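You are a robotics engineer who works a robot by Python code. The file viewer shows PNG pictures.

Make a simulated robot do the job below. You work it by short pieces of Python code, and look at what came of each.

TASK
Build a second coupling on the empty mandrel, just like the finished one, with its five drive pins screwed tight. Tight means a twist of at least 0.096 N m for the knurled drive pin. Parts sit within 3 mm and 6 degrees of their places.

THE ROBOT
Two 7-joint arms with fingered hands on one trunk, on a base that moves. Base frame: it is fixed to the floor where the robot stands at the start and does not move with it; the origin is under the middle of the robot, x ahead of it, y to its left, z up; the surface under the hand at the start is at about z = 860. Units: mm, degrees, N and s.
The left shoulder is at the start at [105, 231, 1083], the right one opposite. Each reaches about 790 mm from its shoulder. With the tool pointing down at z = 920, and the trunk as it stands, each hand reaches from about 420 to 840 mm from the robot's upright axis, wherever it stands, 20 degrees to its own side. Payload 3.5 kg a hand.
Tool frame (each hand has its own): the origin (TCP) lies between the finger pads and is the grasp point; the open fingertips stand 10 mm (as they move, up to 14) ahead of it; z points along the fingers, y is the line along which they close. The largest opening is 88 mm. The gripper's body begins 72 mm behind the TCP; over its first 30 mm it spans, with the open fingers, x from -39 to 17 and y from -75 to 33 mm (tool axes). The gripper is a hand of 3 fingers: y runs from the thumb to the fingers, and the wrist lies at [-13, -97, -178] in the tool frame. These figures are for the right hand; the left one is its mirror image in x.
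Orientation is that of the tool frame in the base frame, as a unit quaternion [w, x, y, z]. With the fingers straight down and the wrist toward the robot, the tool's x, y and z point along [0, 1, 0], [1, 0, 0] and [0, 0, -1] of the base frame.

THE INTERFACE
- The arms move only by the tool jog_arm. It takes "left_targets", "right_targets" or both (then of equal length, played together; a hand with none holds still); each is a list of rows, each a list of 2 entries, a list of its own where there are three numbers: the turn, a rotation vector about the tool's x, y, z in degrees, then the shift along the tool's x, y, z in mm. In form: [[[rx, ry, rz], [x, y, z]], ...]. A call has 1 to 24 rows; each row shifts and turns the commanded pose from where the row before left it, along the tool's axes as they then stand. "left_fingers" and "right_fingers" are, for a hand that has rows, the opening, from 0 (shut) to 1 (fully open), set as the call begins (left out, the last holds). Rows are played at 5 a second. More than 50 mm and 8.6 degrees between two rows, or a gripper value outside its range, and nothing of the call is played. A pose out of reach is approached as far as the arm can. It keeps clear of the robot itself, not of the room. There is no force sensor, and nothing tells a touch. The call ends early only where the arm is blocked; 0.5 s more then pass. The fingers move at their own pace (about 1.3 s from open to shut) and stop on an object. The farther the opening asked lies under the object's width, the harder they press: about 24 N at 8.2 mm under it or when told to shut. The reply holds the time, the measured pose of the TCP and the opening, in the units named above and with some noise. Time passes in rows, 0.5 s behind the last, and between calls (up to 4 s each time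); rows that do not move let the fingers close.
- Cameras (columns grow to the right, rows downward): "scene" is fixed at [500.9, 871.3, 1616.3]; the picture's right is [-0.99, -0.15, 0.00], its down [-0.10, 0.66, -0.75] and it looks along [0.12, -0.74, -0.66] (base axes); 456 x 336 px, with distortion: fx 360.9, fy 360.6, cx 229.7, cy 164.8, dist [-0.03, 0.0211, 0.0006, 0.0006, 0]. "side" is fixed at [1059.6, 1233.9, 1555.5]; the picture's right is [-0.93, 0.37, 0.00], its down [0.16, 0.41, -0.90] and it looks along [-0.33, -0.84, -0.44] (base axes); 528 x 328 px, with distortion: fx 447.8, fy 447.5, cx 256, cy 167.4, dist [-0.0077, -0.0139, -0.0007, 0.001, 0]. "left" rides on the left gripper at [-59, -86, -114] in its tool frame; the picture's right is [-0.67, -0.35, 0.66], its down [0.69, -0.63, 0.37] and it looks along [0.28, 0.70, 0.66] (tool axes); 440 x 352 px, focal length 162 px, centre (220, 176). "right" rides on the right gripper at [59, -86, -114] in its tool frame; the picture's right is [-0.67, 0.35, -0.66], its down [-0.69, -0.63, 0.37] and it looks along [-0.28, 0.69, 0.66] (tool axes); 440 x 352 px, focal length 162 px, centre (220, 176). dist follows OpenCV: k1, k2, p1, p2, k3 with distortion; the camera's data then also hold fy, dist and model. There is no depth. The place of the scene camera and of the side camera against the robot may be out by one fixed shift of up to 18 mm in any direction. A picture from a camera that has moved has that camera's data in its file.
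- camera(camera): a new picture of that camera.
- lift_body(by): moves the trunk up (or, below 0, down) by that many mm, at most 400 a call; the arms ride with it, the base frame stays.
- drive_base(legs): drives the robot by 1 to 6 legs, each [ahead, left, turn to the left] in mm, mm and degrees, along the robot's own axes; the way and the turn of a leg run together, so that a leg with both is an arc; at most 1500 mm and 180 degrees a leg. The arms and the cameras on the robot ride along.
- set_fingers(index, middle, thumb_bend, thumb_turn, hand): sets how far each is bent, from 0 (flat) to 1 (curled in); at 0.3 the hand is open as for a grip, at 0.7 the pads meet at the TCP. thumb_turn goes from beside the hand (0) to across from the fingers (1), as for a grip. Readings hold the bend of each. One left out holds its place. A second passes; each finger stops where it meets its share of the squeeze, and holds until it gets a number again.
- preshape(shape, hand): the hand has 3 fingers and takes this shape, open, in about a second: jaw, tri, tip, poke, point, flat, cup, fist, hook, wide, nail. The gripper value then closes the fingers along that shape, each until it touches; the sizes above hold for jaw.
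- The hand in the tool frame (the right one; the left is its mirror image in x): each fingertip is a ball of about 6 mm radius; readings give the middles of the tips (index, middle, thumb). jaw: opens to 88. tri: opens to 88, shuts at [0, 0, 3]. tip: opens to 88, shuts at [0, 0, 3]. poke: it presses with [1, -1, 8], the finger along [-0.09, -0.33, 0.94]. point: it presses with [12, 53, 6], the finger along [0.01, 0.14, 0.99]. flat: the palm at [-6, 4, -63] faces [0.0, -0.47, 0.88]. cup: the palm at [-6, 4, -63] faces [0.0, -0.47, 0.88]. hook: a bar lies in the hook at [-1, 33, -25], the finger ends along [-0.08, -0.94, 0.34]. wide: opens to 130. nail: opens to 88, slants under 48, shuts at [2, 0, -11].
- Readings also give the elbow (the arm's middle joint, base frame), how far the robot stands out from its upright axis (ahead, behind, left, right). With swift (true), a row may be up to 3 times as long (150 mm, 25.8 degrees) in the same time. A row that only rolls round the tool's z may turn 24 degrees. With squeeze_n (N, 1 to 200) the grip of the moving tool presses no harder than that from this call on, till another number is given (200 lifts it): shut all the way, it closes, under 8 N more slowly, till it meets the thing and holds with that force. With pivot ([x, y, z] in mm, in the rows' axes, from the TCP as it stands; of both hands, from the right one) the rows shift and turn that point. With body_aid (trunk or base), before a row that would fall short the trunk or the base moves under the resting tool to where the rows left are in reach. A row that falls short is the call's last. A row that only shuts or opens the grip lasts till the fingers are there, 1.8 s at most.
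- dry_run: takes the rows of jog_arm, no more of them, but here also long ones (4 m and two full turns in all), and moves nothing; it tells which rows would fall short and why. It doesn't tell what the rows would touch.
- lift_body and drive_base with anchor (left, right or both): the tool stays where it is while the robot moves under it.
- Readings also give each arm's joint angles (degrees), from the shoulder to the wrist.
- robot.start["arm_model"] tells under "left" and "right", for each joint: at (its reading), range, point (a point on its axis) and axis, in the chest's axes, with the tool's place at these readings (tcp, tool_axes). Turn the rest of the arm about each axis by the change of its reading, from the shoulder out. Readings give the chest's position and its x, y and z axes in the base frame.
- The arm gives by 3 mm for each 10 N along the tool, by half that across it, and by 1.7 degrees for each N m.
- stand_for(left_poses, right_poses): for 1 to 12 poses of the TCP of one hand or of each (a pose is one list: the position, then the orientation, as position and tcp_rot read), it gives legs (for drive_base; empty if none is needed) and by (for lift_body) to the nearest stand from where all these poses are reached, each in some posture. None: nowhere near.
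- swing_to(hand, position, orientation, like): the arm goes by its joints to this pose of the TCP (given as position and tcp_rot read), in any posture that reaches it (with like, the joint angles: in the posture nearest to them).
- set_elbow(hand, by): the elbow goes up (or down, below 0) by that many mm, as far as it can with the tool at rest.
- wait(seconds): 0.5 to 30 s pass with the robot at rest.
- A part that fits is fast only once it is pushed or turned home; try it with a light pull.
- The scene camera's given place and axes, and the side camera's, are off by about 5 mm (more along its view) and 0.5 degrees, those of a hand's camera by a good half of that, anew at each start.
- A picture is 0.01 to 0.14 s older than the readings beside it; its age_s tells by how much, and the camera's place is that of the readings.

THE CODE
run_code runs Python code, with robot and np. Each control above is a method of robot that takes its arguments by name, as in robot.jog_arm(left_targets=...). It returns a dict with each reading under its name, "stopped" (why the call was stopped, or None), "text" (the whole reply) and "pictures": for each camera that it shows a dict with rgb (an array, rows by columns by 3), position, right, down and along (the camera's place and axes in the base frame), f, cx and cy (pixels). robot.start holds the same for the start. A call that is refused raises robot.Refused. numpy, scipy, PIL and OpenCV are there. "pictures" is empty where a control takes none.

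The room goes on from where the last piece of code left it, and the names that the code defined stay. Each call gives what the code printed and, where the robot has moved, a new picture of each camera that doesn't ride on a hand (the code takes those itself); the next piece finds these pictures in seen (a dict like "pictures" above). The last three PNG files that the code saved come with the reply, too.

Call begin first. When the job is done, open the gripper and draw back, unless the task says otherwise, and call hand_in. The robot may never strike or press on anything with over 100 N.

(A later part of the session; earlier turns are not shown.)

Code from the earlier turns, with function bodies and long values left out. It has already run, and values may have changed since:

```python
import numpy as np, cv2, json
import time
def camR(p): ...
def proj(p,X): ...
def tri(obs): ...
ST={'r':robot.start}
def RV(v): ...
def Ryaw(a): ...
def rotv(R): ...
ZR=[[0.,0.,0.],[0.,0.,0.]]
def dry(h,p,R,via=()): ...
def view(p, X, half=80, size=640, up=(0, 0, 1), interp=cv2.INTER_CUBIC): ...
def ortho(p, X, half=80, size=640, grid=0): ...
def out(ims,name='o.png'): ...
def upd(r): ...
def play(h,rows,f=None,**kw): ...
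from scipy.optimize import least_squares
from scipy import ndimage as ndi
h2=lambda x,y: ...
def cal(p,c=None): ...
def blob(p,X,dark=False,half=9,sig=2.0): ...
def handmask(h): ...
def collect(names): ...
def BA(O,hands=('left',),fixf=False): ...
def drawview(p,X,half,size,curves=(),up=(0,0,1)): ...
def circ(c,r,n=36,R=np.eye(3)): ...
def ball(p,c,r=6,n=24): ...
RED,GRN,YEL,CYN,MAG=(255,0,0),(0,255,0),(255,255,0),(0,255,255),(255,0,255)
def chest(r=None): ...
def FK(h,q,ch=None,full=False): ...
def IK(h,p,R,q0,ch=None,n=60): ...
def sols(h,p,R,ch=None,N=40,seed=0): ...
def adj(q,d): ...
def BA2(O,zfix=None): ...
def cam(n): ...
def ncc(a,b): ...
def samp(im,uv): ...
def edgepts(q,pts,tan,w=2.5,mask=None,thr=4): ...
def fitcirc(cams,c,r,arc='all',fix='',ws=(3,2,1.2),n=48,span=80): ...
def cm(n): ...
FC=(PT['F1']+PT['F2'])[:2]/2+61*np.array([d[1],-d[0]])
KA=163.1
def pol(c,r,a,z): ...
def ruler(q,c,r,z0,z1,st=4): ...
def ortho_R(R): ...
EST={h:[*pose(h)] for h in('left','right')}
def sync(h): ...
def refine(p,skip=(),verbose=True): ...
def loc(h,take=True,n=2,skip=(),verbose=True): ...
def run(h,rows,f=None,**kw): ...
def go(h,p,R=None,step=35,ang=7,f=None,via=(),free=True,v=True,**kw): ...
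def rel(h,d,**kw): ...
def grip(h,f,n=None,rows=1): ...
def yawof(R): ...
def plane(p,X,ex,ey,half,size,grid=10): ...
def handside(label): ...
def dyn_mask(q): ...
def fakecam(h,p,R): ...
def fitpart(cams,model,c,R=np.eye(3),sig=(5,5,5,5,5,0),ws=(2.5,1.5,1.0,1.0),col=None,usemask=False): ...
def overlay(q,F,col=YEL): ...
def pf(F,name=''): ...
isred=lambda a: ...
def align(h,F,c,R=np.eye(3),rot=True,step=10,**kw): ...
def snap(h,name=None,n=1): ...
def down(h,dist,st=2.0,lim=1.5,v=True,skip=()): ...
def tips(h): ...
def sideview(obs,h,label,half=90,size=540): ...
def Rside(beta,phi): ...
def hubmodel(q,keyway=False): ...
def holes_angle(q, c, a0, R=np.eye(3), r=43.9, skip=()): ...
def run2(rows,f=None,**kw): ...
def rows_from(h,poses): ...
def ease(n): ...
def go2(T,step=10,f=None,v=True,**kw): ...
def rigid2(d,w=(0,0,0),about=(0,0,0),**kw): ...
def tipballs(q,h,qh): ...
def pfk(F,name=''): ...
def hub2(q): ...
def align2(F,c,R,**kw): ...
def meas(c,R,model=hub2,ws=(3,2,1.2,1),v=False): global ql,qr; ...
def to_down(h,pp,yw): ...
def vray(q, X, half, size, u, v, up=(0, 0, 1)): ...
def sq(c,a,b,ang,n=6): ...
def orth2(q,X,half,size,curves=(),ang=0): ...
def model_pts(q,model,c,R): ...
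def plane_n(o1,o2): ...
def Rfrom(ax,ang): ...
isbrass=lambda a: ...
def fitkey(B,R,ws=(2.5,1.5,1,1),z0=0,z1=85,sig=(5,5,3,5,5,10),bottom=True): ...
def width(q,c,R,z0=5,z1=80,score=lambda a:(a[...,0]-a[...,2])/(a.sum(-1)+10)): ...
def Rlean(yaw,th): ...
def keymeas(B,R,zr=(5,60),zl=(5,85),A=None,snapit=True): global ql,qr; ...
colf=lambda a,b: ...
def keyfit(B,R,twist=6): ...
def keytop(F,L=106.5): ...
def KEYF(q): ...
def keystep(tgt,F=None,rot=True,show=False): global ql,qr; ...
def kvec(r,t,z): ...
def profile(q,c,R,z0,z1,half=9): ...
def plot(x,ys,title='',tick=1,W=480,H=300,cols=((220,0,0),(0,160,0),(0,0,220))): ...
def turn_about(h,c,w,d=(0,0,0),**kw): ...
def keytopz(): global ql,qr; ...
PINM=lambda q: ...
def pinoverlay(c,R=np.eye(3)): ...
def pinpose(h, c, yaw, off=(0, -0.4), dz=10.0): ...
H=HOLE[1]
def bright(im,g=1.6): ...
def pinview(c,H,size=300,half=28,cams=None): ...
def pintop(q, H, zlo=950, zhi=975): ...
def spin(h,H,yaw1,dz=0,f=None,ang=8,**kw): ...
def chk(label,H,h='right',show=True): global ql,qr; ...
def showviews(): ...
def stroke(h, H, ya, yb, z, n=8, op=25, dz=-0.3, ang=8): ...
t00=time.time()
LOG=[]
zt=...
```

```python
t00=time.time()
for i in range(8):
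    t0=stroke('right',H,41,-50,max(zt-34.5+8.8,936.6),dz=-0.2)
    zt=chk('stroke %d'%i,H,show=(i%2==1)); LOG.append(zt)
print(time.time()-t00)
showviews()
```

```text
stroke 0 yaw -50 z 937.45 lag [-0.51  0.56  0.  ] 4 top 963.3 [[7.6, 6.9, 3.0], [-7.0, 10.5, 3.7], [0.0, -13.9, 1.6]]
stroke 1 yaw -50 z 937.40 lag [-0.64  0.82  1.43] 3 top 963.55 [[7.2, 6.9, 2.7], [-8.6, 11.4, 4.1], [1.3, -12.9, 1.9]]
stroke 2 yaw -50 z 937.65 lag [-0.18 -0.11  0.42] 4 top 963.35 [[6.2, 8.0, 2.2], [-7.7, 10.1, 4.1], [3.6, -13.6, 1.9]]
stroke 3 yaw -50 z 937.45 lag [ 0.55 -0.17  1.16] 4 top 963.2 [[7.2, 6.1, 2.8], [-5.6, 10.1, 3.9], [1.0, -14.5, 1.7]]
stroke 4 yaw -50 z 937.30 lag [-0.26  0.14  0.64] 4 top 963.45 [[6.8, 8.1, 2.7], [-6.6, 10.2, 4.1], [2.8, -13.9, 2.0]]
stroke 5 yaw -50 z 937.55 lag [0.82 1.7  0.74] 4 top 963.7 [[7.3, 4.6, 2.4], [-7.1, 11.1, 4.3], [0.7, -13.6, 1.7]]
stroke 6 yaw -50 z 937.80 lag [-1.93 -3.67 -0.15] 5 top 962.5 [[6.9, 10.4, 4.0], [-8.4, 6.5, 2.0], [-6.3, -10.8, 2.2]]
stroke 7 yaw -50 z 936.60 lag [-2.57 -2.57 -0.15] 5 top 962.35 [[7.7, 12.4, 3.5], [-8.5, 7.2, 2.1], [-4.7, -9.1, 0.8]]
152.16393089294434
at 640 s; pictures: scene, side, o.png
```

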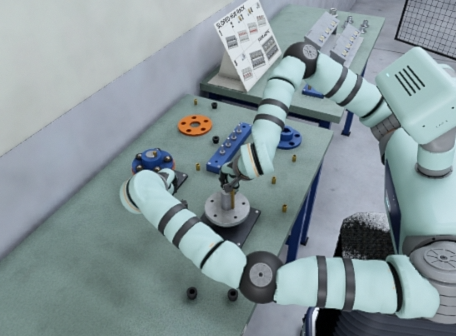

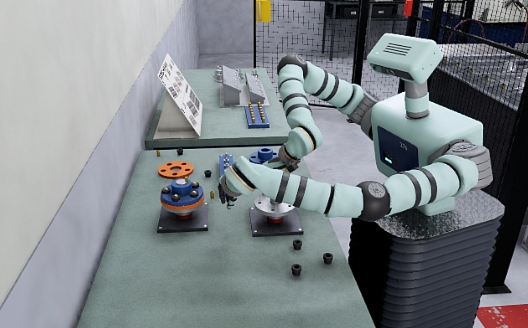

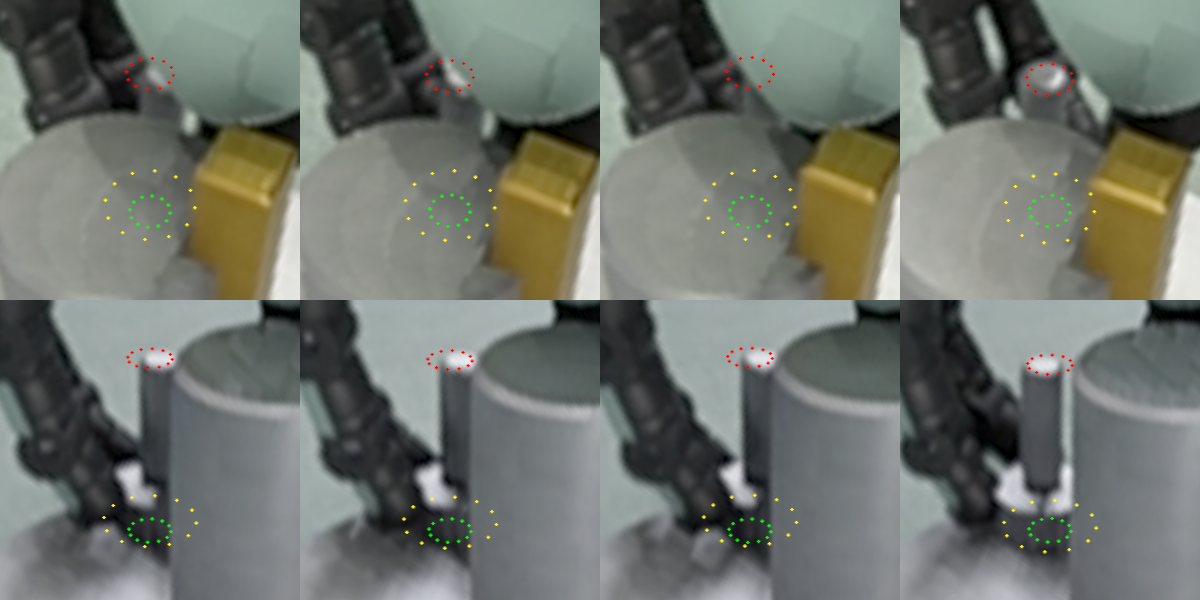

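```python
run('right',[ZR]*3,27/88)
go('right',*pinpose('right',np.r_[H[:2],927],-10),step=5,v=False)
rel('right',[0,0,45],step=10,v=False)
go('right',[620,135,965],Ryaw(35)@RV([-10,0,0]),via=[([605,190,985],Ryaw(5))])
qr=loc('right',n=4); ql=loc('left',n=4)
c=np.r_[H[:2],926.7]
PINM2=lambda q:[dict(t='c',z=9.5,r=8.9,arc='far',span=120,ds=1.0),dict(t='c',z=34.5,r=3.5,arc='far',span=80,ds=0.7),dict(t='s',z0=14,z1=32,r=3.7)]
F=fitpart([qr,ql],PINM2,c,sig=(3,3,3,0,0,0),ws=(2,1.2,1)); print(F['c'],F['res'],F['n'])
out([bright(drawview(q,H+[0,0,18],28,600,[(c+circ([0,0,z],r_,24),col) for z,r_,col in [(0,9,CYN),(9.5,9,YEL),(34.5,3.7,RED)]]),1.3) for q in (qr,ql)])
# model's pin tops
for k in (0,4):
    X=pol(FC,43.9,KA+36+72*k,962); obs=[]
    for n in ['L1','L3','LC4','RC3','RC4','L4']:
        b=blob(cam(n),X,half=6,sig=1.5)
        if b is not None: obs.append((cam(n),*b[0]))
    print(k,tri(obs))
b1=blob(qr,F['c']+[0,0,34.5],half=6,sig=1.5); b2=blob(ql,F['c']+[0,0,34.5],half=6,sig=1.5); print(tri([(qr,*b1[0]),(ql,*b2[0])]))
```

```text
right -> [620. 135. 965.] read-cmd [-0.5 -1.1  2.2] [-0.09  0.11 -0.39] w 25.1
  loc right M2 M3 M4 K1 K2 d [ 0.57 -0.3  -1.66] res 0.15 sd [0.16 0.16 0.18] tcp [619.4  134.17 965.91] -EST [-0.42 -0.44  0.14]
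  loc left M1 F2 K1 K2 d [-1.05  0.66  0.37] res 0.11 sd [0.16 0.2  0.39] tcp [746.63 262.01 959.93] -EST [ 0.13 -1.31 -1.23]
[606.22 209.33 927.54] 0.21 [54, 58]
0 (array([798.37, 124.86, 962.35]), [0.51, 0.16, 0.59, 0.19, 0.39, 0.03])
4 (array([813.13, 174.37, 962.79]), [0.34, 0.28, 0.54, 0.39, 0.14])
(array([604.85, 208.71, 961.86]), [0.75, 0.75])
at 647 s; pictures: scene, side, o.png
```

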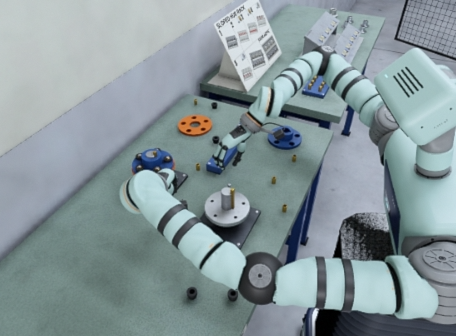

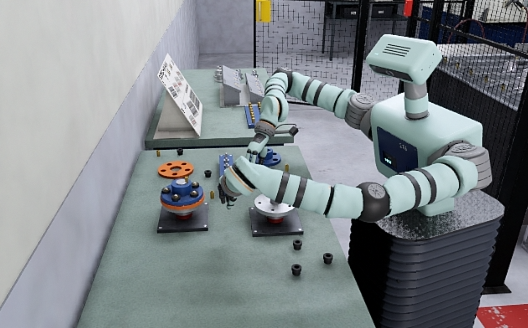

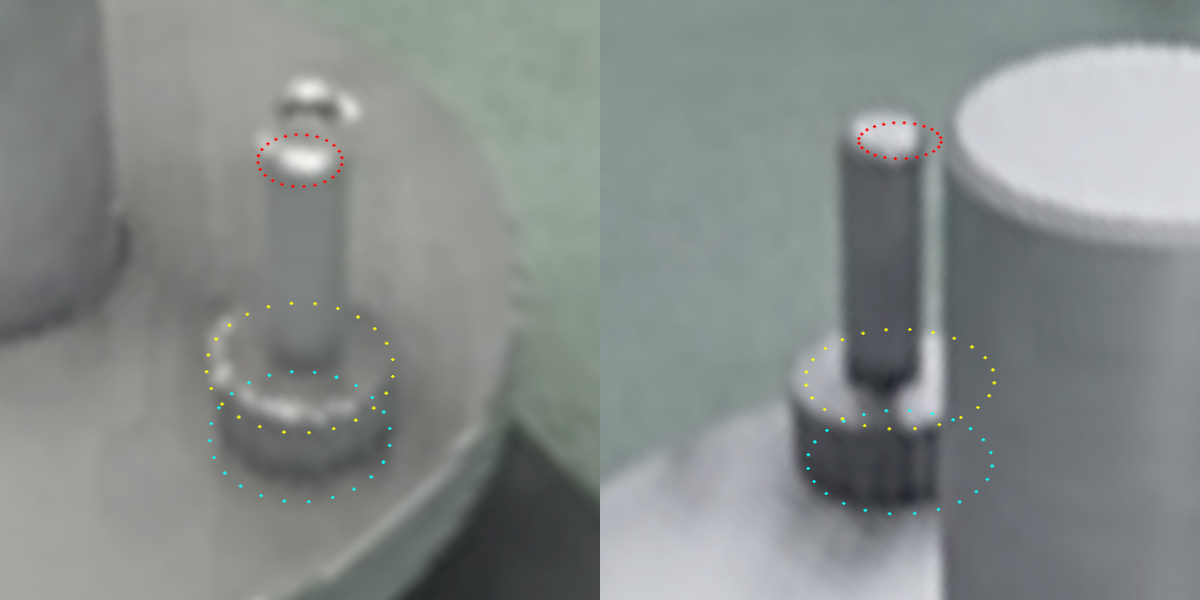

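```python
def posediff(qa,qb):
    # rigid motion of the camera from picture a to b, from the table top's grain
    A,B=qa['rgb'],qb['rgb']; yy,xx=np.mgrid[:352,:440]
    d=np.stack([(xx-qa['cx'])/qa['f'],(yy-qa['cy'])/qa['f'],np.ones(xx.shape)],-1)@camR(qa)
    t=(860-qa['position'][2])/np.minimum(d[...,2],-1e-3); X=qa['position']+d*t[...,None]
    n_=X[...,0]*0.956-X[...,1]*0.292; t_=X[...,0]*0.292+X[...,1]*0.956
    def green(I):
        I=cv2.GaussianBlur(I,(0,0),1.0).astype(float); return (I[...,1]>1.08*I[...,0])&(I[...,1]>1.02*I[...,2])&(I[...,1]<1.35*I[...,0])&(I[...,1]>45)
    m=(d[...,2]<-0.2)&(n_>355)&(n_<950)&(t_>-110)&(t_<900)&green(A)&green(B)&(cv2.dilate(qa['mask'],np.ones((15,15),np.uint8))==0)
    m=cv2.erode(m.astype(np.uint8),np.ones((13,13),np.uint8))>0; m[:6]=m[-6:]=False; m[:,:6]=m[:,-6:]=False
    hp=lambda I:(lambda g:ndi.gaussian_filter(g,0.8)-ndi.gaussian_filter(g,3))(I.astype(np.float32).mean(2))
    a,b=hp(A),hp(B); bs=ndi.spline_filter(b); Xm=X[m]; am=a[m]
    def res(x):
        uv=proj(adj(qa,x[:6]),Xm); return ndi.map_coordinates(bs,[uv[:,1],uv[:,0]],order=3,prefilter=False,mode='nearest')-am
    best=None
    for x0 in (np.zeros(6),np.r_[qb['tcp']-qa['tcp'],rotv(qb['R']@qa['R'].T)]):
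        s=least_squares(res,x0,diff_step=None,x_scale=[1,1,1,.2,.2,.2],loss='soft_l1',f_scale=1.0,max_nfev=20)
        if best is None or s.cost<best.cost: best=s
    s=best; sd=np.sqrt(np.diag(np.linalg.inv(s.jac.T@s.jac)))*np.std(s.fun)*3
    return s.x,sd,int(m.sum()),round(float(np.std(s.fun)/np.std(am)),2)
def tighten(h,H,ya,turn=56,n=200,z=936.8,log=True,st=8):
    run(h,[ZR]*2,26/88)
    p,R=pinpose(h,np.r_[H[:2],z-10],yawof(EST[h][1]),off=(0,-1.2)); go(h,p,R,step=8,v=False,free=False)
    spin(h,H,ya,ang=12); loc(h,verbose=False)
    go(h,*pinpose(h,np.r_[H[:2],z-10],ya,off=(0,-1.2)),v=False,free=False)
    run(h,[ZR],0.0,squeeze_n=n); run(h,[ZR]*3,0.0)
    q0=loc(h,take=False,verbose=False); print('  shut',ST['r'][h+'_fingertips'],q0['tcp']-EST[h][0])
    for a in np.arange(st,turn+.1,st):
        spin(h,H,ya-a,ang=4)
        if log: print('   ',a,ST['r'][h+'_fingertips'])
    upd(robot.wait(seconds=0.5))
    qa=loc(h,take=False,verbose=False,n=4); tp=ST['r'][h+'_fingertips']
    run(h,[ZR]*4,27/88); upd(robot.wait(seconds=0.5))
    qb=loc(h,take=False,verbose=False,n=4)
    x,sd,npx,rs=posediff(qa,qb)
    print('  end',tp,'spring-back',x,'sd',sd,npx,rs,' => twist %.3f N m'%(-x[5]/1.7),'(landmarks: %.2f deg)'%rotv(qb['R']@qa['R'].T)[2])
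    return qa,qb
H=np.r_[F['c'][:2]-[0.6,0.3],926.7]
go('right',*pinpose('right',np.r_[H[:2],975],20),via=[([610,170,990],Ryaw(25))],f=26/88); loc('right')
go('right',*pinpose('right',np.r_[H[:2],935],20),step=10)
qa,qb=tighten('right',H,36)
out([bright(drawview(q,H+[0,0,12],28,450,[]),1.4) for q in (qa,qb)])
```

```text
right -> [605.99 209.17 985.  ] read-cmd [-1.19  0.23  0.4 ] [-0.47  0.33  0.2 ] w 25.6
  loc right M2 M3 M4 K1 K2 d [ 0.46  0.32 -0.59] res 0.09 sd [0.16 0.18 0.23] tcp [604.85 209.85 984.59] -EST [-0.72  0.6  -0.55]
right -> [605.99 209.17 945.  ] read-cmd [-0.69  0.13 -0.5 ] [-0.09  0.07  0.04] w 25.7
  shut [[7.7, 9.6, 2.4], [-6.5, 10.8, 3.4], [-0.3, -11.7, 1.5]] [-1.11 -0.26 -0.75]
    8.0 [[7.8, 7.8, 3.0], [-9.4, 10.9, 2.4], [-1.1, -11.8, 1.5]]
    16.0 [[11.7, 7.4, 2.9], [-7.8, 9.3, 2.7], [0.0, -11.0, 2.4]]
    24.0 [[8.8, 8.1, 3.4], [-7.2, 11.3, 3.3], [-1.9, -10.7, 1.9]]
    32.0 [[6.2, 8.5, 3.0], [-11.2, 10.2, 2.8], [-4.0, -12.5, 1.2]]
    40.0 [[6.2, 8.5, 3.0], [-11.2, 10.2, 2.8], [-4.0, -12.5, 1.2]]
    48.0 [[10.2, 10.8, 3.8], [-8.9, 7.3, 1.8], [-2.7, -10.1, 1.2]]
    56.0 [[11.7, 10.0, 3.4], [-7.7, 8.2, 1.5], [-4.5, -10.1, 1.5]]
  end [[6.2, 12.7, 4.2], [-7.7, 8.2, 1.5], [-4.5, -10.1, 1.5]] spring-back [ 0.5   2.01  0.51  0.07  0.13 -0.07] sd [0.01 0.01 0.01 0.01 0.01 0.  ] 42799 0.18  => twist 0.039 N m (landmarks: -0.01 deg)
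at 664 s; pictures: scene, side, o.png
```

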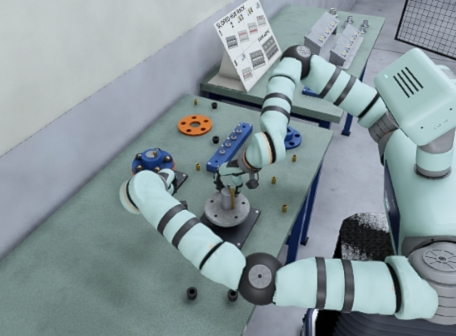

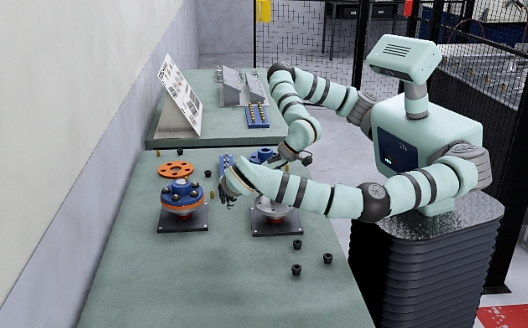

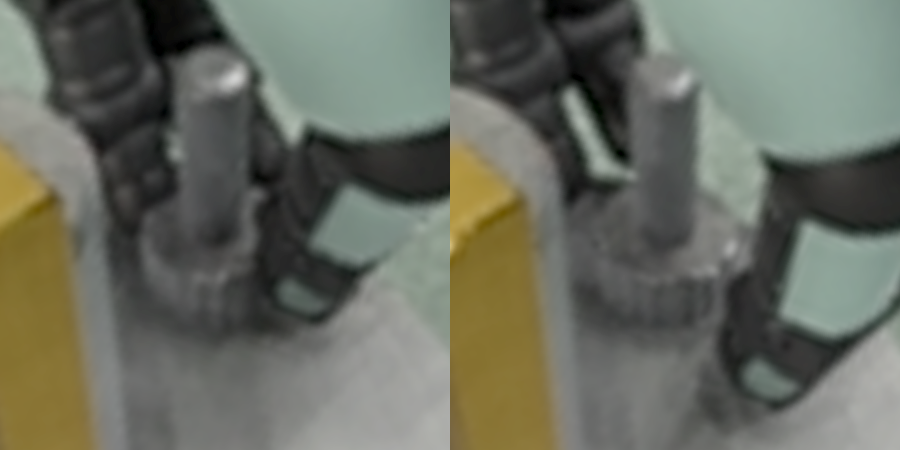

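```python
h='right'
go(h,*pinpose(h,np.r_[H[:2],926.8],10,off=(0,-1.0)),step=8,v=False,free=False)
upd(robot.wait(seconds=0.5)); loc(h); go(h,*pinpose(h,np.r_[H[:2],926.8],10,off=(0,-1.0)),v=False,free=False); upd(robot.wait(seconds=1))
q0=loc(h,take=False,verbose=False,n=4)
upd(robot.wait(seconds=1)); q=loc(h,take=False,verbose=False,n=4); print('rest',posediff(q0,q)[0].round(3).tolist())
for d in ([1.5,0,0],[-1.5,0,0],[0,1.5,0],[0,-1.5,0]):
    rel(h,d,v=False,free=False); upd(robot.wait(seconds=0.5)); q=loc(h,take=False,verbose=False,n=4); print('free',d,posediff(q0,q)[0].round(3).tolist()); rel(h,-np.array(d),v=False,free=False)
run(h,[ZR],0.0,squeeze_n=200); run(h,[ZR]*3,0.0)
q=loc(h,take=False,verbose=False,n=4); print('shut',posediff(q0,q)[0].round(3).tolist(),ST['r'][h+'_fingertips'])
for d in ([2,0,0],[-2,0,0],[0,2,0],[0,-2,0]):
    rel(h,d,v=False,free=False); upd(robot.wait(seconds=0.5)); q=loc(h,take=False,verbose=False,n=4); x=posediff(q0,q)[0]; x[:3]-=d; print('held',d,x.round(3).tolist(),ST['r'][h+'_fingertips']); rel(h,-np.array(d),v=False,free=False)
run(h,[ZR]*4,27/88); upd(robot.wait(seconds=0.5)); q=loc(h,take=False,verbose=False,n=4); print('open',posediff(q0,q)[0].round(3).tolist())
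```

```text
loc right M3 M4 F1 K1 K2 d [ 0.31  0.35 -1.26] res 0.12 sd [0.1  0.13 0.17] tcp [606.18 208.03 936.75] -EST [-0.42 -1.17 -0.05]
rest [-0.015, 0.011, -0.014, -0.001, 0.002, 0.003]
free [1.5, 0, 0] [1.18, -0.216, 0.414, -0.004, -0.005, 0.003]
free [-1.5, 0, 0] [-0.738, 0.762, 0.236, 0.003, 0.004, 0.002]
free [0, 1.5, 0] [0.632, 1.581, 0.828, -0.003, -0.004, 0.004]
free [0, -1.5, 0] [0.43, -1.477, 0.095, 0.003, -0.002, 0.008]
shut [0.253, 0.556, 0.257, -0.021, -0.03, 0.019] [[6.6, 9.8, 2.9], [-7.0, 11.8, 3.1], [0.0, -11.9, 2.3]]
held [2, 0, 0] [-1.336, 1.883, 0.283, 0.09, 0.027, 0.132] [[5.9, 8.4, 3.7], [-11.1, 9.2, 2.5], [-0.2, -12.5, 2.1]]
held [-2, 0, 0] [0.902, 1.676, 0.272, 0.479, -0.059, 0.07] [[6.6, 8.9, 3.2], [-11.1, 9.2, 2.5], [-0.2, -12.5, 2.1]]
held [0, 2, 0] [-0.307, 0.097, 0.146, 0.421, 0.005, -0.001] [[5.3, 7.6, 2.6], [-8.6, 10.3, 3.6], [-1.9, -11.9, 1.8]]
held [0, -2, 0] [-1.141, 3.568, 0.047, 0.488, 0.053, 0.171] [[8.1, 7.2, 2.7], [-10.8, 11.0, 2.6], [-3.7, -11.0, 1.0]]
open [-0.555, 0.158, 0.139, 0.468, 0.116, 0.073]
at 686 s; pictures: scene, side
```

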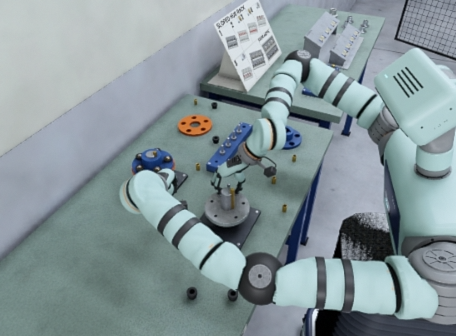

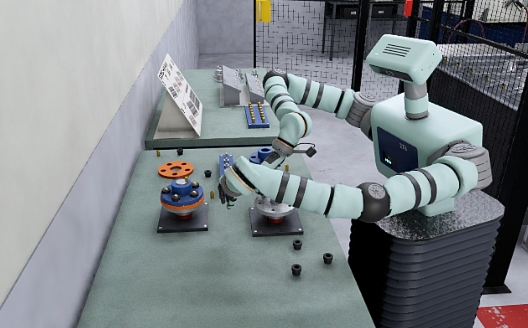

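```python
def steps(h,H,n,st,label):
    q0=loc(h,take=False,verbose=False,n=3); cum=np.zeros(6)
    for i in range(n):
        p0=EST[h][0].copy(); spin(h,H,yawof(EST[h][1])-st,ang=st); q=loc(h,take=False,verbose=False,n=3)
        x=posediff(q0,q)[0]; x[:3]-=EST[h][0]-p0; x[5]+=st; cum+=x; q0=q
        print(label,(i+1)*st,cum[:3].round(2),cum[3:].round(3).tolist(),ST['r'][h+'_fingertips'])
    return q0
spin(h,H,36,ang=12); loc(h); go(h,*pinpose(h,np.r_[H[:2],926.6],36,off=(0,-1.0)),v=False,free=False)
steps(h,H,5,4,'open')
spin(h,H,36,ang=12); loc(h); go(h,*pinpose(h,np.r_[H[:2],926.6],36,off=(0,-1.0)),v=False,free=False)
q0=loc(h,take=False,verbose=False,n=3)
run(h,[ZR],0.0,squeeze_n=200); run(h,[ZR]*3,0.0)
q=loc(h,take=False,verbose=False,n=3); print('shut',posediff(q0,q)[0].round(3).tolist(),ST['r'][h+'_fingertips'])
qa=steps(h,H,7,4,'held')
run(h,[ZR]*4,27/88); q=loc(h,take=False,verbose=False,n=3); print('release',posediff(qa,q)[0].round(3).tolist())
```

```text
loc right M3 M4 F2 K1 K2 d [-0.69 -0.9  -0.95] res 0.16 sd [0.1  0.13 0.18] tcp [606.36 210.23 936.89] -EST [-0.07  0.61  0.09]
open 4 [-0.1  -0.54  0.71] [0.092, 0.063, -0.072] [[7.7, 20.3, 3.2], [-7.9, 19.1, 3.8], [-0.7, -21.0, 2.5]]
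open 8 [-0.54 -1.02  0.46] [0.071, 0.144, -0.142] [[7.7, 20.3, 3.2], [-7.9, 19.1, 3.8], [-0.7, -21.0, 2.5]]
open 12 [-0.65 -0.4   0.51] [0.29, -0.083, -0.029] [[7.7, 20.3, 3.2], [-7.9, 19.1, 3.8], [-0.7, -21.0, 2.5]]
open 16 [-0.37 -0.78  0.45] [0.305, 0.087, -0.159] [[7.7, 20.3, 3.2], [-7.9, 19.1, 3.8], [-0.7, -21.0, 2.5]]
open 20 [-0.27 -0.68  0.22] [-0.053, 0.158, -0.144] [[7.7, 20.3, 3.2], [-7.9, 19.1, 3.8], [-0.7, -21.0, 2.5]]
  loc right M3 M4 F2 K1 K2 d [ 1.22  0.09 -1.86] res 0.09 sd [0.1  0.13 0.17] tcp [606.56 208.72 936.23] -EST [ 0.13 -0.9  -0.37]
shut [-0.558, 0.251, -0.219, 0.04, 0.048, -0.046] [[7.0, 8.4, 3.7], [-7.2, 11.0, 2.4], [0.3, -13.1, 1.9]]
held 4 [-0.37  0.61 -0.03] [-0.166, 0.107, 0.208] [[7.4, 7.1, 4.1], [-11.3, 9.0, 2.1], [-1.9, -12.3, 1.7]]
held 8 [-1.05  1.37 -0.06] [-0.169, 0.211, 0.352] [[6.2, 6.8, 3.7], [-13.7, 9.6, 2.5], [-1.9, -12.3, 1.7]]
held 12 [-1.17  1.75  0.02] [-0.355, 0.055, 0.238] [[6.1, 7.4, 3.1], [-13.7, 9.6, 2.5], [-3.2, -12.0, 2.0]]
held 16 [-0.15  1.48  0.18] [-0.515, 0.026, 0.061] [[6.1, 7.4, 3.1], [-4.2, 12.0, 3.7], [-2.6, -13.0, 2.3]]
held 20 [0.09 1.57 0.17] [-0.346, 0.091, 0.219] [[6.2, 6.2, 2.0], [-2.3, 11.6, 3.3], [-3.4, -11.9, 2.0]]
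held 24 [-0.28  2.03  0.21] [-0.267, 0.048, 0.09] [[6.2, 6.2, 2.0], [-4.7, 11.2, 3.2], [-3.8, -12.1, 1.5]]
held 28 [-0.24  0.89  0.2 ] [-0.593, 0.029, 0.032] [[7.7, 5.6, 2.5], [-4.7, 11.2, 3.2], [-2.4, -11.3, 2.2]]
release [0.75, -1.426, -0.134, -0.056, -0.013, -0.215]
at 700 s; pictures: scene, side
```

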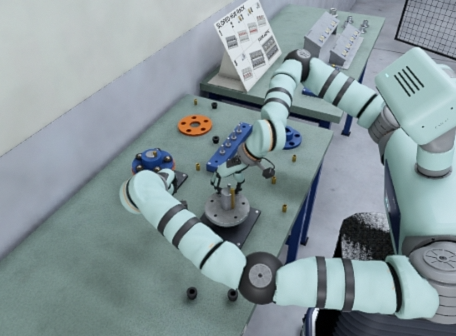

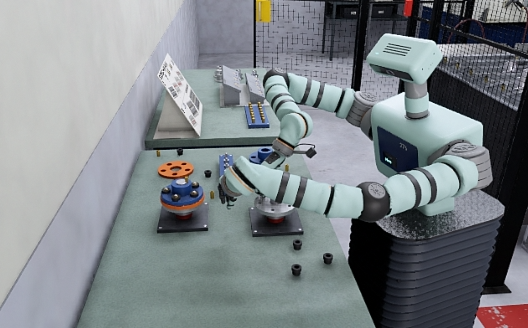

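```python
def tight1(h,H,ya,turn,z=936.6,off=(0,-1.0)):
    spin(h,H,ya,ang=12); loc(h,verbose=False); go(h,*pinpose(h,np.r_[H[:2],z-10],ya,off=off),v=False,free=False)
    run(h,[ZR],0.0,squeeze_n=200); run(h,[ZR]*3,0.0); t0=ST['r'][h+'_fingertips']
    spin(h,H,ya-turn,ang=4)
    qa=loc(h,take=False,verbose=False,n=3); t1=ST['r'][h+'_fingertips']
    run(h,[ZR]*4,26/88); qb=loc(h,take=False,verbose=False,n=3)
    x,sd,npx,rs=posediff(qa,qb); T=-x[5]/1.7; Fh=-x[:2]/0.15   # force on the hand, N
    d=(qa['tcp']-H)[:2]/1000; Tp=T+d[0]*Fh[1]-d[1]*Fh[0]
    print('  turn',turn,'back',x.round(2).tolist(),'T_tcp %.3f T_pin %.3f'%(T,Tp),'px',npx,rs,t1)
    return Tp
for turn in (8,12,8,12):
    tight1('right',H,20,turn)
```

```text
turn 8 back [1.25, -0.95, 0.42, -0.03, 0.02, 0.01] T_tcp -0.004 T_pin 0.007 px 47605 0.18 [[8.0, 5.9, 2.2], [-8.7, 10.6, 3.3], [-2.4, -12.2, 1.9]]
  turn 12 back [0.36, -0.82, 0.42, 0.02, 0.02, 0.03] T_tcp -0.019 T_pin -0.018 px 47389 0.16 [[7.7, 7.7, 3.6], [-6.5, 11.7, 3.8], [-2.6, -12.2, 1.3]]
  turn 8 back [-0.11, -0.53, -0.35, 0.01, 0.09, 0.01] T_tcp -0.004 T_pin -0.000 px 47697 0.15 [[8.3, 7.0, 2.2], [-4.4, 10.1, 4.1], [-0.5, -13.8, 3.0]]
  turn 12 back [0.75, -1.12, 0.22, -0.03, -0.02, -0.03] T_tcp 0.017 T_pin 0.023 px 47597 0.19 [[9.5, 6.3, 3.0], [-6.2, 11.9, 3.3], [-1.0, -12.3, 1.5]]
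at 724 s; pictures: scene, side
```

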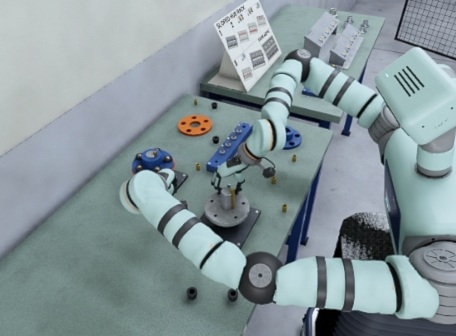

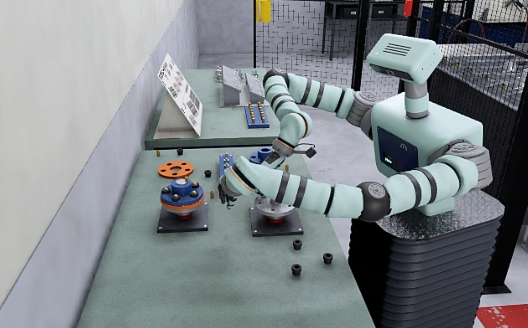

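```python
for turn in (20,28,36,44):
    tight1('right',H,32,turn)
```

```text
turn 20 back [-0.7, 2.18, 0.2, 0.02, 0.05, 0.39] T_tcp -0.232 T_pin -0.237 px 46851 0.19 [[6.4, 11.2, 3.2], [-6.4, 8.4, 3.7], [-0.6, -12.1, 1.3]]
  turn 28 back [0.2, -0.57, 0.84, 0.04, 0.16, -0.35] T_tcp 0.206 T_pin 0.210 px 46219 0.17 [[10.6, 4.9, 3.1], [-4.3, 10.8, 4.2], [-3.5, -11.4, 1.2]]
  turn 36 back [0.55, -2.63, 0.45, 0.01, 0.1, -0.12] T_tcp 0.070 T_pin 0.080 px 47001 0.19 [[7.6, 3.3, 2.1], [-8.4, 11.9, 2.5], [-5.0, -12.1, 1.5]]
  turn 44 back [-0.02, 1.58, 0.49, -0.02, 0.07, 0.07] T_tcp -0.040 T_pin -0.051 px 46028 0.18 [[7.9, 6.8, 3.5], [-7.0, 9.5, 2.7], [-3.1, -12.9, 1.2]]
at 755 s; pictures: scene, side
```

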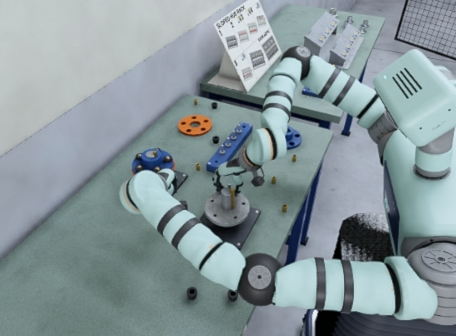

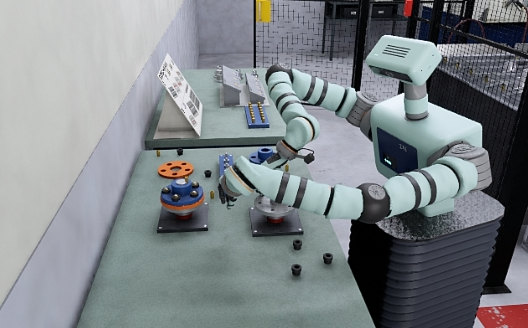

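```python
spin(h,H,25,ang=12); loc(h,verbose=False); go(h,*pinpose(h,np.r_[H[:2],926.6],25,off=(0,-1.0)),v=False,free=False); upd(robot.wait(seconds=0.5))
q0=loc(h,take=False,verbose=False,n=2)
def sample(label,n):
    for i in range(n):
        if i: upd(robot.wait(seconds=0.5))
        q=loc(h,take=False,verbose=False,n=1); x=posediff(q0,q)[0]; print(label,x[:3].round(2),x[3:].round(2),ST['r'][h+'_fingertips'],ST['r'][h+'_gripper_width'])
for n in (8,14,200):
    run(h,[ZR],0.0,squeeze_n=n); run(h,[ZR]*2,0.0); sample('n=%d'%n,5)
run(h,[ZR]*4,26/88); sample('open',2)
```

```text
n=8 [-0.09  0.51 -0.  ] [-0.01 -0.01  0.03] [[7.5, 8.7, 4.8], [-7.4, 9.1, 4.0], [-0.2, -14.9, 3.5]] 8.7
n=8 [-0.07  0.49  0.  ] [-0.01 -0.01  0.02] [[7.5, 8.7, 4.8], [-7.4, 9.1, 4.0], [-0.2, -14.9, 3.5]] 8.6
n=8 [-0.06  0.47  0.  ] [-0.01 -0.    0.02] [[7.5, 8.7, 4.8], [-7.4, 9.1, 4.0], [-0.2, -14.9, 3.5]] 8.6
n=8 [-0.05  0.47  0.  ] [-0.01 -0.01  0.02] [[7.5, 8.7, 4.8], [-7.4, 9.1, 4.0], [-0.2, -14.9, 3.5]] 8.6
n=8 [-0.06  0.46  0.01] [-0.01 -0.01  0.02] [[7.5, 8.7, 4.8], [-7.4, 9.1, 4.0], [-0.2, -14.9, 3.5]] 8.6
n=14 [-0.14  0.35 -0.02] [-0.01 -0.03 -0.01] [[7.0, 6.4, 4.1], [-7.4, 9.1, 4.0], [-1.0, -15.1, 2.5]] 8.8
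n=14 [-0.13  0.35 -0.02] [-0.01 -0.03 -0.01] [[7.0, 6.4, 4.1], [-7.4, 9.1, 4.0], [-1.0, -15.1, 2.5]] 8.8
n=14 [-0.11  0.36 -0.03] [-0.01 -0.02 -0.01] [[7.0, 6.4, 4.1], [-7.4, 9.1, 4.0], [-1.0, -15.1, 2.5]] 8.8
n=14 [-0.12  0.34 -0.03] [-0.   -0.03 -0.01] [[7.0, 6.4, 4.1], [-7.4, 9.1, 4.0], [-1.0, -15.1, 2.5]] 8.8
n=14 [-0.11  0.35 -0.02] [-0.01 -0.03 -0.01] [[7.0, 6.4, 4.1], [-7.4, 9.1, 4.0], [-1.0, -15.1, 2.5]] 8.8
n=200 [0.13 0.06 0.02] [-0.   -0.04 -0.05] [[8.4, 6.6, 2.9], [-6.6, 9.9, 3.5], [-1.0, -13.4, 3.1]] 6.1
n=200 [ 0.05 -0.04  0.04] [ 0.   -0.04 -0.03] [[8.4, 6.6, 2.9], [-6.6, 9.9, 3.5], [0.2, -14.5, 2.7]] 6.1
n=200 [ 0.03 -0.04  0.05] [ 0.01 -0.05 -0.02] [[8.4, 6.6, 2.9], [-6.6, 9.9, 3.5], [0.2, -14.5, 2.7]] 6.2
n=200 [ 0.03 -0.03  0.06] [ 0.   -0.06 -0.02] [[8.4, 6.6, 2.9], [-6.6, 9.9, 3.5], [0.2, -14.5, 2.7]] 6.2
n=200 [ 0.04 -0.04  0.06] [ 0.01 -0.06 -0.02] [[8.4, 6.6, 2.9], [-6.6, 9.9, 3.5], [0.2, -14.5, 2.7]] 6.2
open [ 0.01 -0.01 -0.  ] [ 0.  0. -0.] [[7.0, 19.2, 2.6], [-6.6, 18.8, 2.7], [0.8, -19.4, 1.6]] 26.8
open [ 0.02 -0.02 -0.01] [ 0.  0. -0.] [[7.0, 19.2, 2.6], [-6.6, 18.8, 2.7], [0.8, -19.4, 1.6]] 26.8
at 770 s; pictures: scene, side
```

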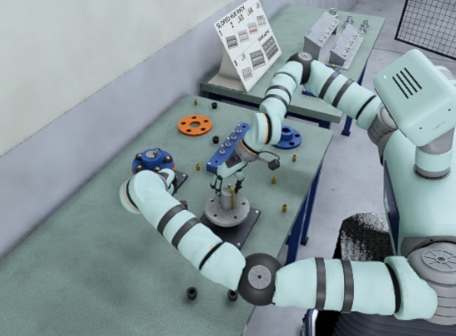

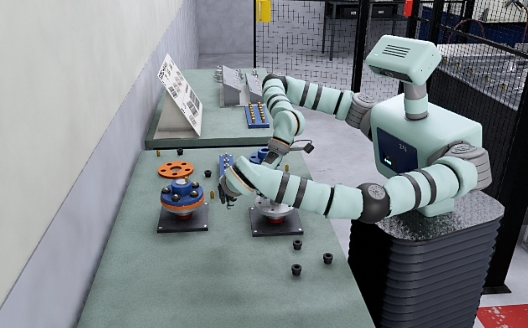

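```python
def turn_sample(h,H,ya,turn,n,k=4,ang=4,z=926.6,off=(0,-1.0)):
    spin(h,H,ya,ang=12); loc(h,verbose=False); go(h,*pinpose(h,np.r_[H[:2],z],ya,off=off),v=False,free=False)
    run(h,[ZR],0.0,squeeze_n=n); run(h,[ZR]*2,0.0); spin(h,H,ya-turn,ang=ang)
    Q=[]
    for i in range(k):
        if i: upd(robot.wait(seconds=0.5))
        Q.append((loc(h,take=False,verbose=False,n=1),ST['r'][h+'_fingertips'],ST['r'][h+'_gripper_width']))
    run(h,[ZR]*4,26/88); q0=loc(h,take=False,verbose=False,n=2)
    for q,t,w in Q:
        x=posediff(q0,q)[0]; print('n',n,'turn',turn,x[:3].round(2),x[3:].round(2),'T %.3f'%(x[5]/1.7),t,w)
    return Q,q0
Q,q0=turn_sample(h,H,30,24,200,5)
Q2,q02=turn_sample(h,H,30,24,14,4)
out([bright(drawview(q,H+[0,0,8],20,300,[]),1.4) for q in [a[0] for a in Q[:4]]+[q0]])
```

```text
n 200 turn 24 [-0.95  0.57 -1.04] [-0.07  0.03  0.16] T 0.096 [[10.5, 5.7, 3.0], [-11.7, 8.0, 2.6], [-4.0, -11.2, 1.0]] 7.8
n 200 turn 24 [-2.61 -0.19 -0.24] [ 0.07 -0.03  0.2 ] T 0.116 [[8.1, 11.2, 3.7], [-11.9, 5.5, 3.6], [-3.3, -9.1, 1.0]] 6.3
n 200 turn 24 [-0.43 -2.37  0.05] [ 0.17 -0.23 -0.03] T -0.017 [[8.8, 11.2, 4.2], [-11.1, 0.4, 0.4], [-1.6, -9.5, 1.5]] 4.8
n 200 turn 24 [-0.08 -4.94 -0.12] [ 0.   -0.21 -0.23] T -0.137 [[13.8, 9.3, 4.2], [-8.0, 1.2, 0.0], [0.8, -10.3, 2.2]] 2.4
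n 200 turn 24 [-0.3  -4.97  0.48] [-0.01 -0.32 -0.01] T -0.008 [[3.8, 13.5, 5.3], [-7.6, 0.8, 0.7], [0.8, -10.3, 2.2]] 3.1
n 14 turn 24 [-0.36  0.61 -0.33] [0.04 0.01 0.16] T 0.092 [[8.2, 8.0, 2.5], [-7.8, 10.8, 3.5], [-2.9, -13.2, 1.4]] 11.1
n 14 turn 24 [-0.54  0.48 -0.31] [-0.03  0.01  0.11] T 0.064 [[8.2, 8.0, 2.5], [-7.8, 10.8, 3.5], [-1.9, -11.7, 2.4]] 10.6
n 14 turn 24 [-0.63  0.29 -0.25] [-0.01  0.01  0.17] T 0.100 [[7.5, 8.8, 3.3], [-7.8, 10.8, 3.5], [-1.9, -11.7, 2.4]] 10.5
n 14 turn 24 [-0.58  0.2  -0.28] [-0.01  0.02  0.18] T 0.108 [[7.5, 8.8, 3.3], [-7.8, 10.8, 3.5], [-1.9, -11.7, 2.4]] 10.6
at 787 s; pictures: scene, side, o.png
```

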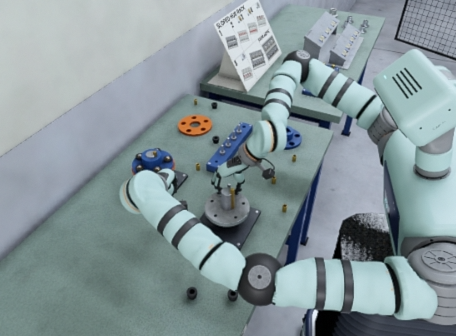

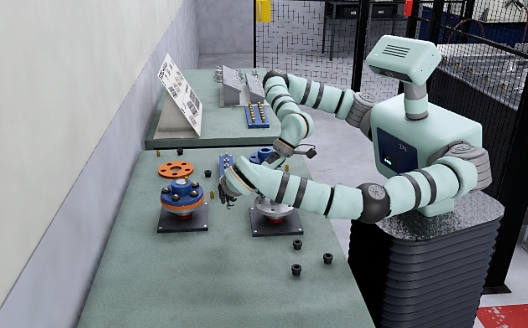

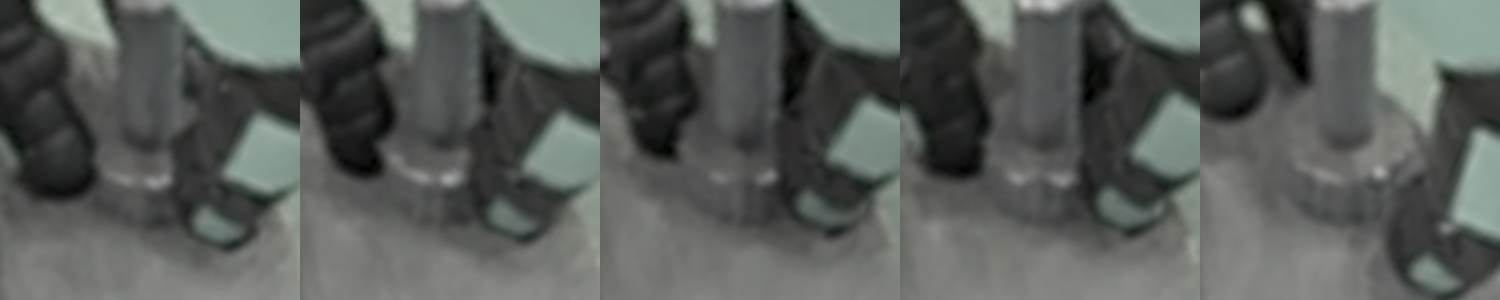

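```python
for n,turn in [(14,36),(14,52),(11,52),(17,36)]:
    turn_sample(h,H,36,turn,n,3)
```

```text
n 14 turn 36 [-0.72  2.02 -0.51] [-0.   -0.02  0.28] T 0.162 [[6.4, 7.0, 3.0], [-8.3, 10.8, 3.2], [-4.6, -12.8, 2.0]] 9.5
n 14 turn 36 [-0.8   1.97 -0.49] [ 0.01 -0.03  0.17] T 0.099 [[6.4, 7.0, 3.0], [-8.3, 10.8, 3.2], [-4.6, -12.8, 2.0]] 9.6
n 14 turn 36 [-0.53  2.44 -0.44] [ 0.03 -0.02  0.13] T 0.078 [[7.1, 5.9, 3.0], [-6.6, 11.2, 3.0], [4.8, -10.1, 1.7]] 9.7
n 14 turn 52 [-0.72 -4.33 -0.47] [-0.03 -0.08  0.14] T 0.080 [[7.0, 8.1, 3.2], [-8.0, 3.6, 2.1], [-4.2, -14.2, 2.6]] 6.7
n 14 turn 52 [-0.53 -4.8  -0.34] [-0.06 -0.06  0.08] T 0.046 [[8.4, 8.2, 2.3], [-7.4, 2.0, 1.8], [-4.2, -14.2, 2.6]] 5.5
n 14 turn 52 [-0.27 -4.88 -0.38] [-0.08 -0.08  0.09] T 0.055 [[6.0, 7.8, 3.6], [-7.4, 2.0, 1.8], [-4.2, -14.2, 2.6]] 6.0
n 11 turn 52 [2.27 2.22 0.17] [ 0.06 -0.14 -0.18] T -0.105 [[6.9, 0.5, 2.8], [-8.1, 7.2, 3.0], [8.2, -6.4, 0.7]] 3.6
n 11 turn 52 [2.6  1.8  0.46] [ 0.07 -0.2  -0.24] T -0.142 [[7.9, 1.2, 3.0], [-7.6, 5.8, 4.1], [8.2, -7.5, 0.5]] 0.2
n 11 turn 52 [2.57 1.96 0.71] [ 0.05 -0.21 -0.22] T -0.132 [[6.7, 1.3, 2.9], [-7.6, 5.8, 4.1], [7.4, -7.2, 0.2]] 0.2
n 17 turn 36 [-0.17  0.   -0.63] [0.47 0.   0.34] T 0.202 [[6.6, 7.3, 2.7], [-8.5, 6.8, 4.1], [-4.8, -13.3, 1.6]] 6.3
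n 17 turn 36 [-0.15 -0.63 -0.63] [0.45 0.   0.5 ] T 0.296 [[6.6, 7.3, 2.7], [-9.4, 7.2, 3.5], [-4.1, -13.2, 1.7]] 6.4
n 17 turn 36 [-0.17 -0.72 -0.64] [0.47 0.02 0.54] T 0.318 [[6.6, 7.3, 2.7], [-9.4, 7.2, 3.5], [-4.1, -13.2, 1.7]] 6.7
at 824 s; pictures: scene, side
```

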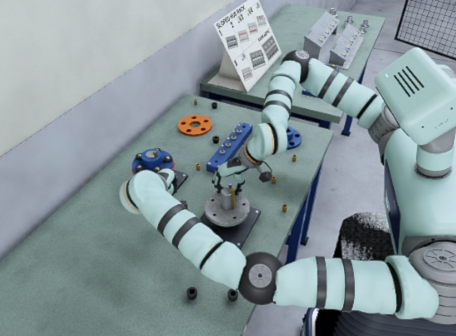

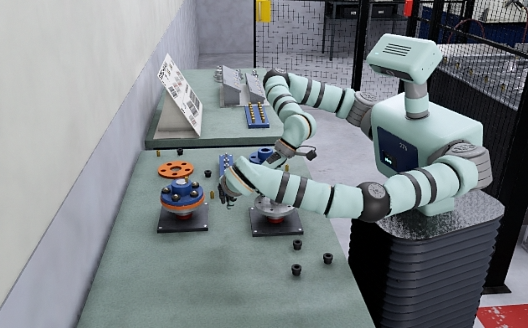

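```python
rel('right',[0,0,50],step=10,v=False)
go('right',[590,110,1010],Ryaw(10))
upd(robot.preshape(shape='tip',hand='right')); 
TH=70
def sidepose(h,H,yaw,back=0,zc=933.0,th=None):
    R=Rlean(yaw,(th or TH)*(1 if h=='right' else -1)); out_=-R[:,2].copy(); out_[2]=0; out_/=np.linalg.norm(out_)
    return np.r_[H[:2],zc]-R@np.array([0,-0.8,3.0])+back*out_,R
pa,Ra=sidepose('right',H,12,60,990)
print(dry('right',*sidepose('right',H,-15),via=[(pa,Ra),sidepose('right',H,12,40),sidepose('right',H,12)]).split('\n')[0])
r=go('right',pa,Ra,f=30/88); print(r['right_elbow'],r['right_joint angles'])
r=go('right',*sidepose('right',H,12,40,945),step=12); print(r['right_elbow'],r['right_joint angles']); tips('right')
qr=loc('right',n=3); ql=loc('left',n=3,take=False)
PINM2=lambda q:[dict(t='c',z=9.5,r=8.5,arc='far',span=120,ds=1.0),dict(t='c',z=0.3,r=8.5,arc='near',span=70,ds=1.0),dict(t='s',z0=14,z1=32,r=3.7)]
F=fitpart([qr,ql],PINM2,np.r_[H[:2],927.4],sig=(3,3,0,0,0,0),ws=(2.5,1.5,1)); print(F['c'],F['res'],F['n'])
out([bright(drawview(q,H+[0,0,12],40,500,[overlay(q,F)]),1.3) for q in (qr,ql)])
```

```text
right -> [ 590.  110. 1010.] read-cmd [-1.2  0.9  0.8] [-0.19  0.31 -0.1 ] w 26.2
every row is in reach
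right -> [619.46 147.75 991.03] read-cmd [-1.16 -0.15  0.47] [-0.32 -0.16  0.21] w 30.6
[335.7, -227.1, 1056.1] [65.8, 80.1, -50.5, 111.9, 142.4, -24.8, 32.8]
right -> [615.3  167.32 946.03] read-cmd [-0.   -0.82  0.87] [-0.32 -0.16  0.21] w 30.6
[348.6, -222.5, 1029.6] [63.3, 75.5, -53.8, 112.0, 136.1, -19.4, 30.6]
   right tip 30.6 [0.57, 0.93, 0.57, 1.0] [[-0.3, 20.7, 2.2], [-8.1, -2.9, -39.6], [0.3, -21.1, 1.8]]
  loc right M3 d [-0.21  0.74  0.68] res 0.04 sd [0.2  0.56 0.61] tcp [615.53 166.97 947.74] -EST [ 0.22 -0.35  1.72]
  loc left M1 F2 K1 K2 d [-0.96  0.63  0.49] res 0.07 sd [0.16 0.2  0.39] tcp [746.61 261.62 960.  ] -EST [-0.   -0.48 -0.23]
[603.29 208.63 927.4 ] 0.22 [61, 45]
at 832 s; pictures: scene, side, o.png
```

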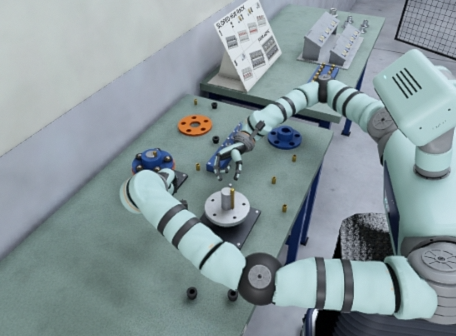

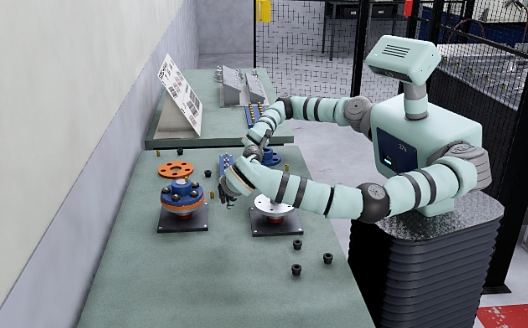

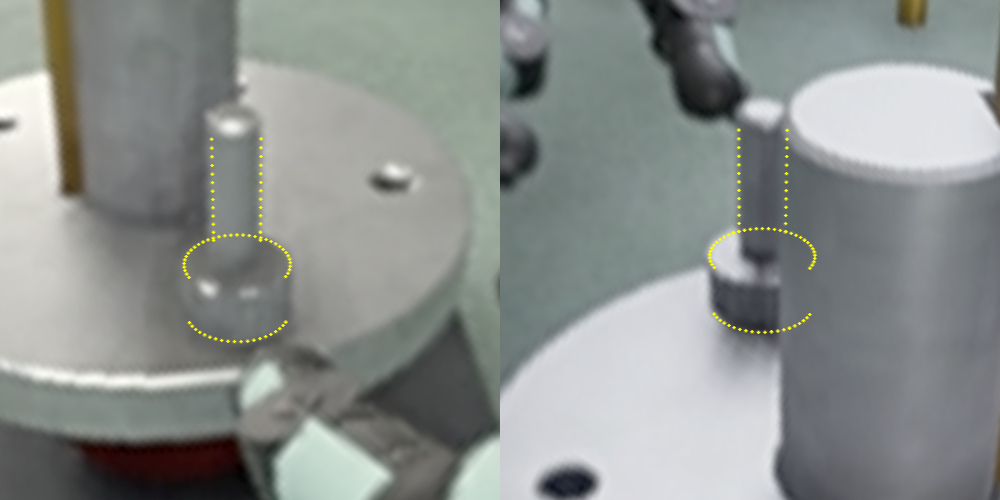

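```python
H=np.array([604.2,208.7,927.0])
go('right',*sidepose('right',H,12,15,936),step=8); loc('right')
go('right',*sidepose('right',H,12),step=5); qr=loc('right',take=False); ql=loc('left',take=False,verbose=False)
ims=[bright(drawview(q,H+[0,0,8],30,400,[]),1.3) for q in (qr,ql)]
def side_turn(h,H,turn,n,k=3,ang=3):
    ya=yawof(EST[h][1])
    run(h,[ZR],0.0,squeeze_n=n); run(h,[ZR]*2,0.0); print('  shut',ST['r'][h+'_fingertips'][::2]); spin(h,H,ya-turn,ang=ang)
    Q=[]
    for i in range(k):
        if i: upd(robot.wait(seconds=0.5))
        Q.append((loc(h,take=False,verbose=False,n=1),ST['r'][h+'_fingertips'][::2],ST['r'][h+'_gripper_width']))
    qo=loc('left' if h=='right' else 'right',take=False,verbose=False)
    run(h,[ZR]*4,28/88); q0=loc(h,take=False,verbose=False,n=2); Ts=[]
    for q,t,w in Q:
        x,sd,npx,rs=posediff(q0,q); Ts.append(x[5]/1.7); print('  n',n,'turn',turn,x[:3].round(2),x[3:].round(2),'T %.3f'%(x[5]/1.7),t,w,npx,rs)
    return Q,q0,qo,Ts
Q,q0,qo,Ts=side_turn('right',H,15,14)
ims+=[bright(drawview(q,H+[0,0,8],30,400,[]),1.3) for q in (Q[-1][0],qo)]
out(ims)
```

```text
right -> [608.69 191.44 937.03] read-cmd [-0.89  0.66  0.07] [ 0.28 -0.06 -0.28] w 30.9
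  loc right M3 F2 d [-0.59  1.77 -0.78] res 0.05 sd [0.15 0.21 0.23] tcp [607.74 193.46 936.39] -EST [-0.95  2.03 -0.63]
right -> [605.57 206.11 934.03] read-cmd [ 0.23 -1.71  1.57] [-0.16  0.04  0.23] w 30.9
  loc right M3 F2 d [-0.82  0.83 -1.37] res 0.04 sd [0.14 0.2  0.24] tcp [605.95 206.05 933.87] -EST [ 0.38 -0.06 -0.16]
  shut [[7.1, 6.3, 2.3], [-1.1, -13.5, 1.4]]
  n 14 turn 15 [-0.94 -1.52  1.43] [ 0.05 -0.05 -0.04] T -0.022 [[6.1, 6.2, 2.5], [-0.3, -12.2, 1.1]] 11.2 15893 0.21
  n 14 turn 15 [-0.58 -1.53  2.32] [ 0.15 -0.23 -0.01] T -0.004 [[5.7, 6.0, 3.5], [-2.1, -12.7, 0.3]] 10.2 15835 0.29
  n 14 turn 15 [-0.54 -1.5   2.34] [ 0.12 -0.19 -0.  ] T -0.002 [[5.7, 6.0, 3.5], [-2.1, -12.7, 0.3]] 10.2 15855 0.26
at 841 s; pictures: scene, side, o.png
```

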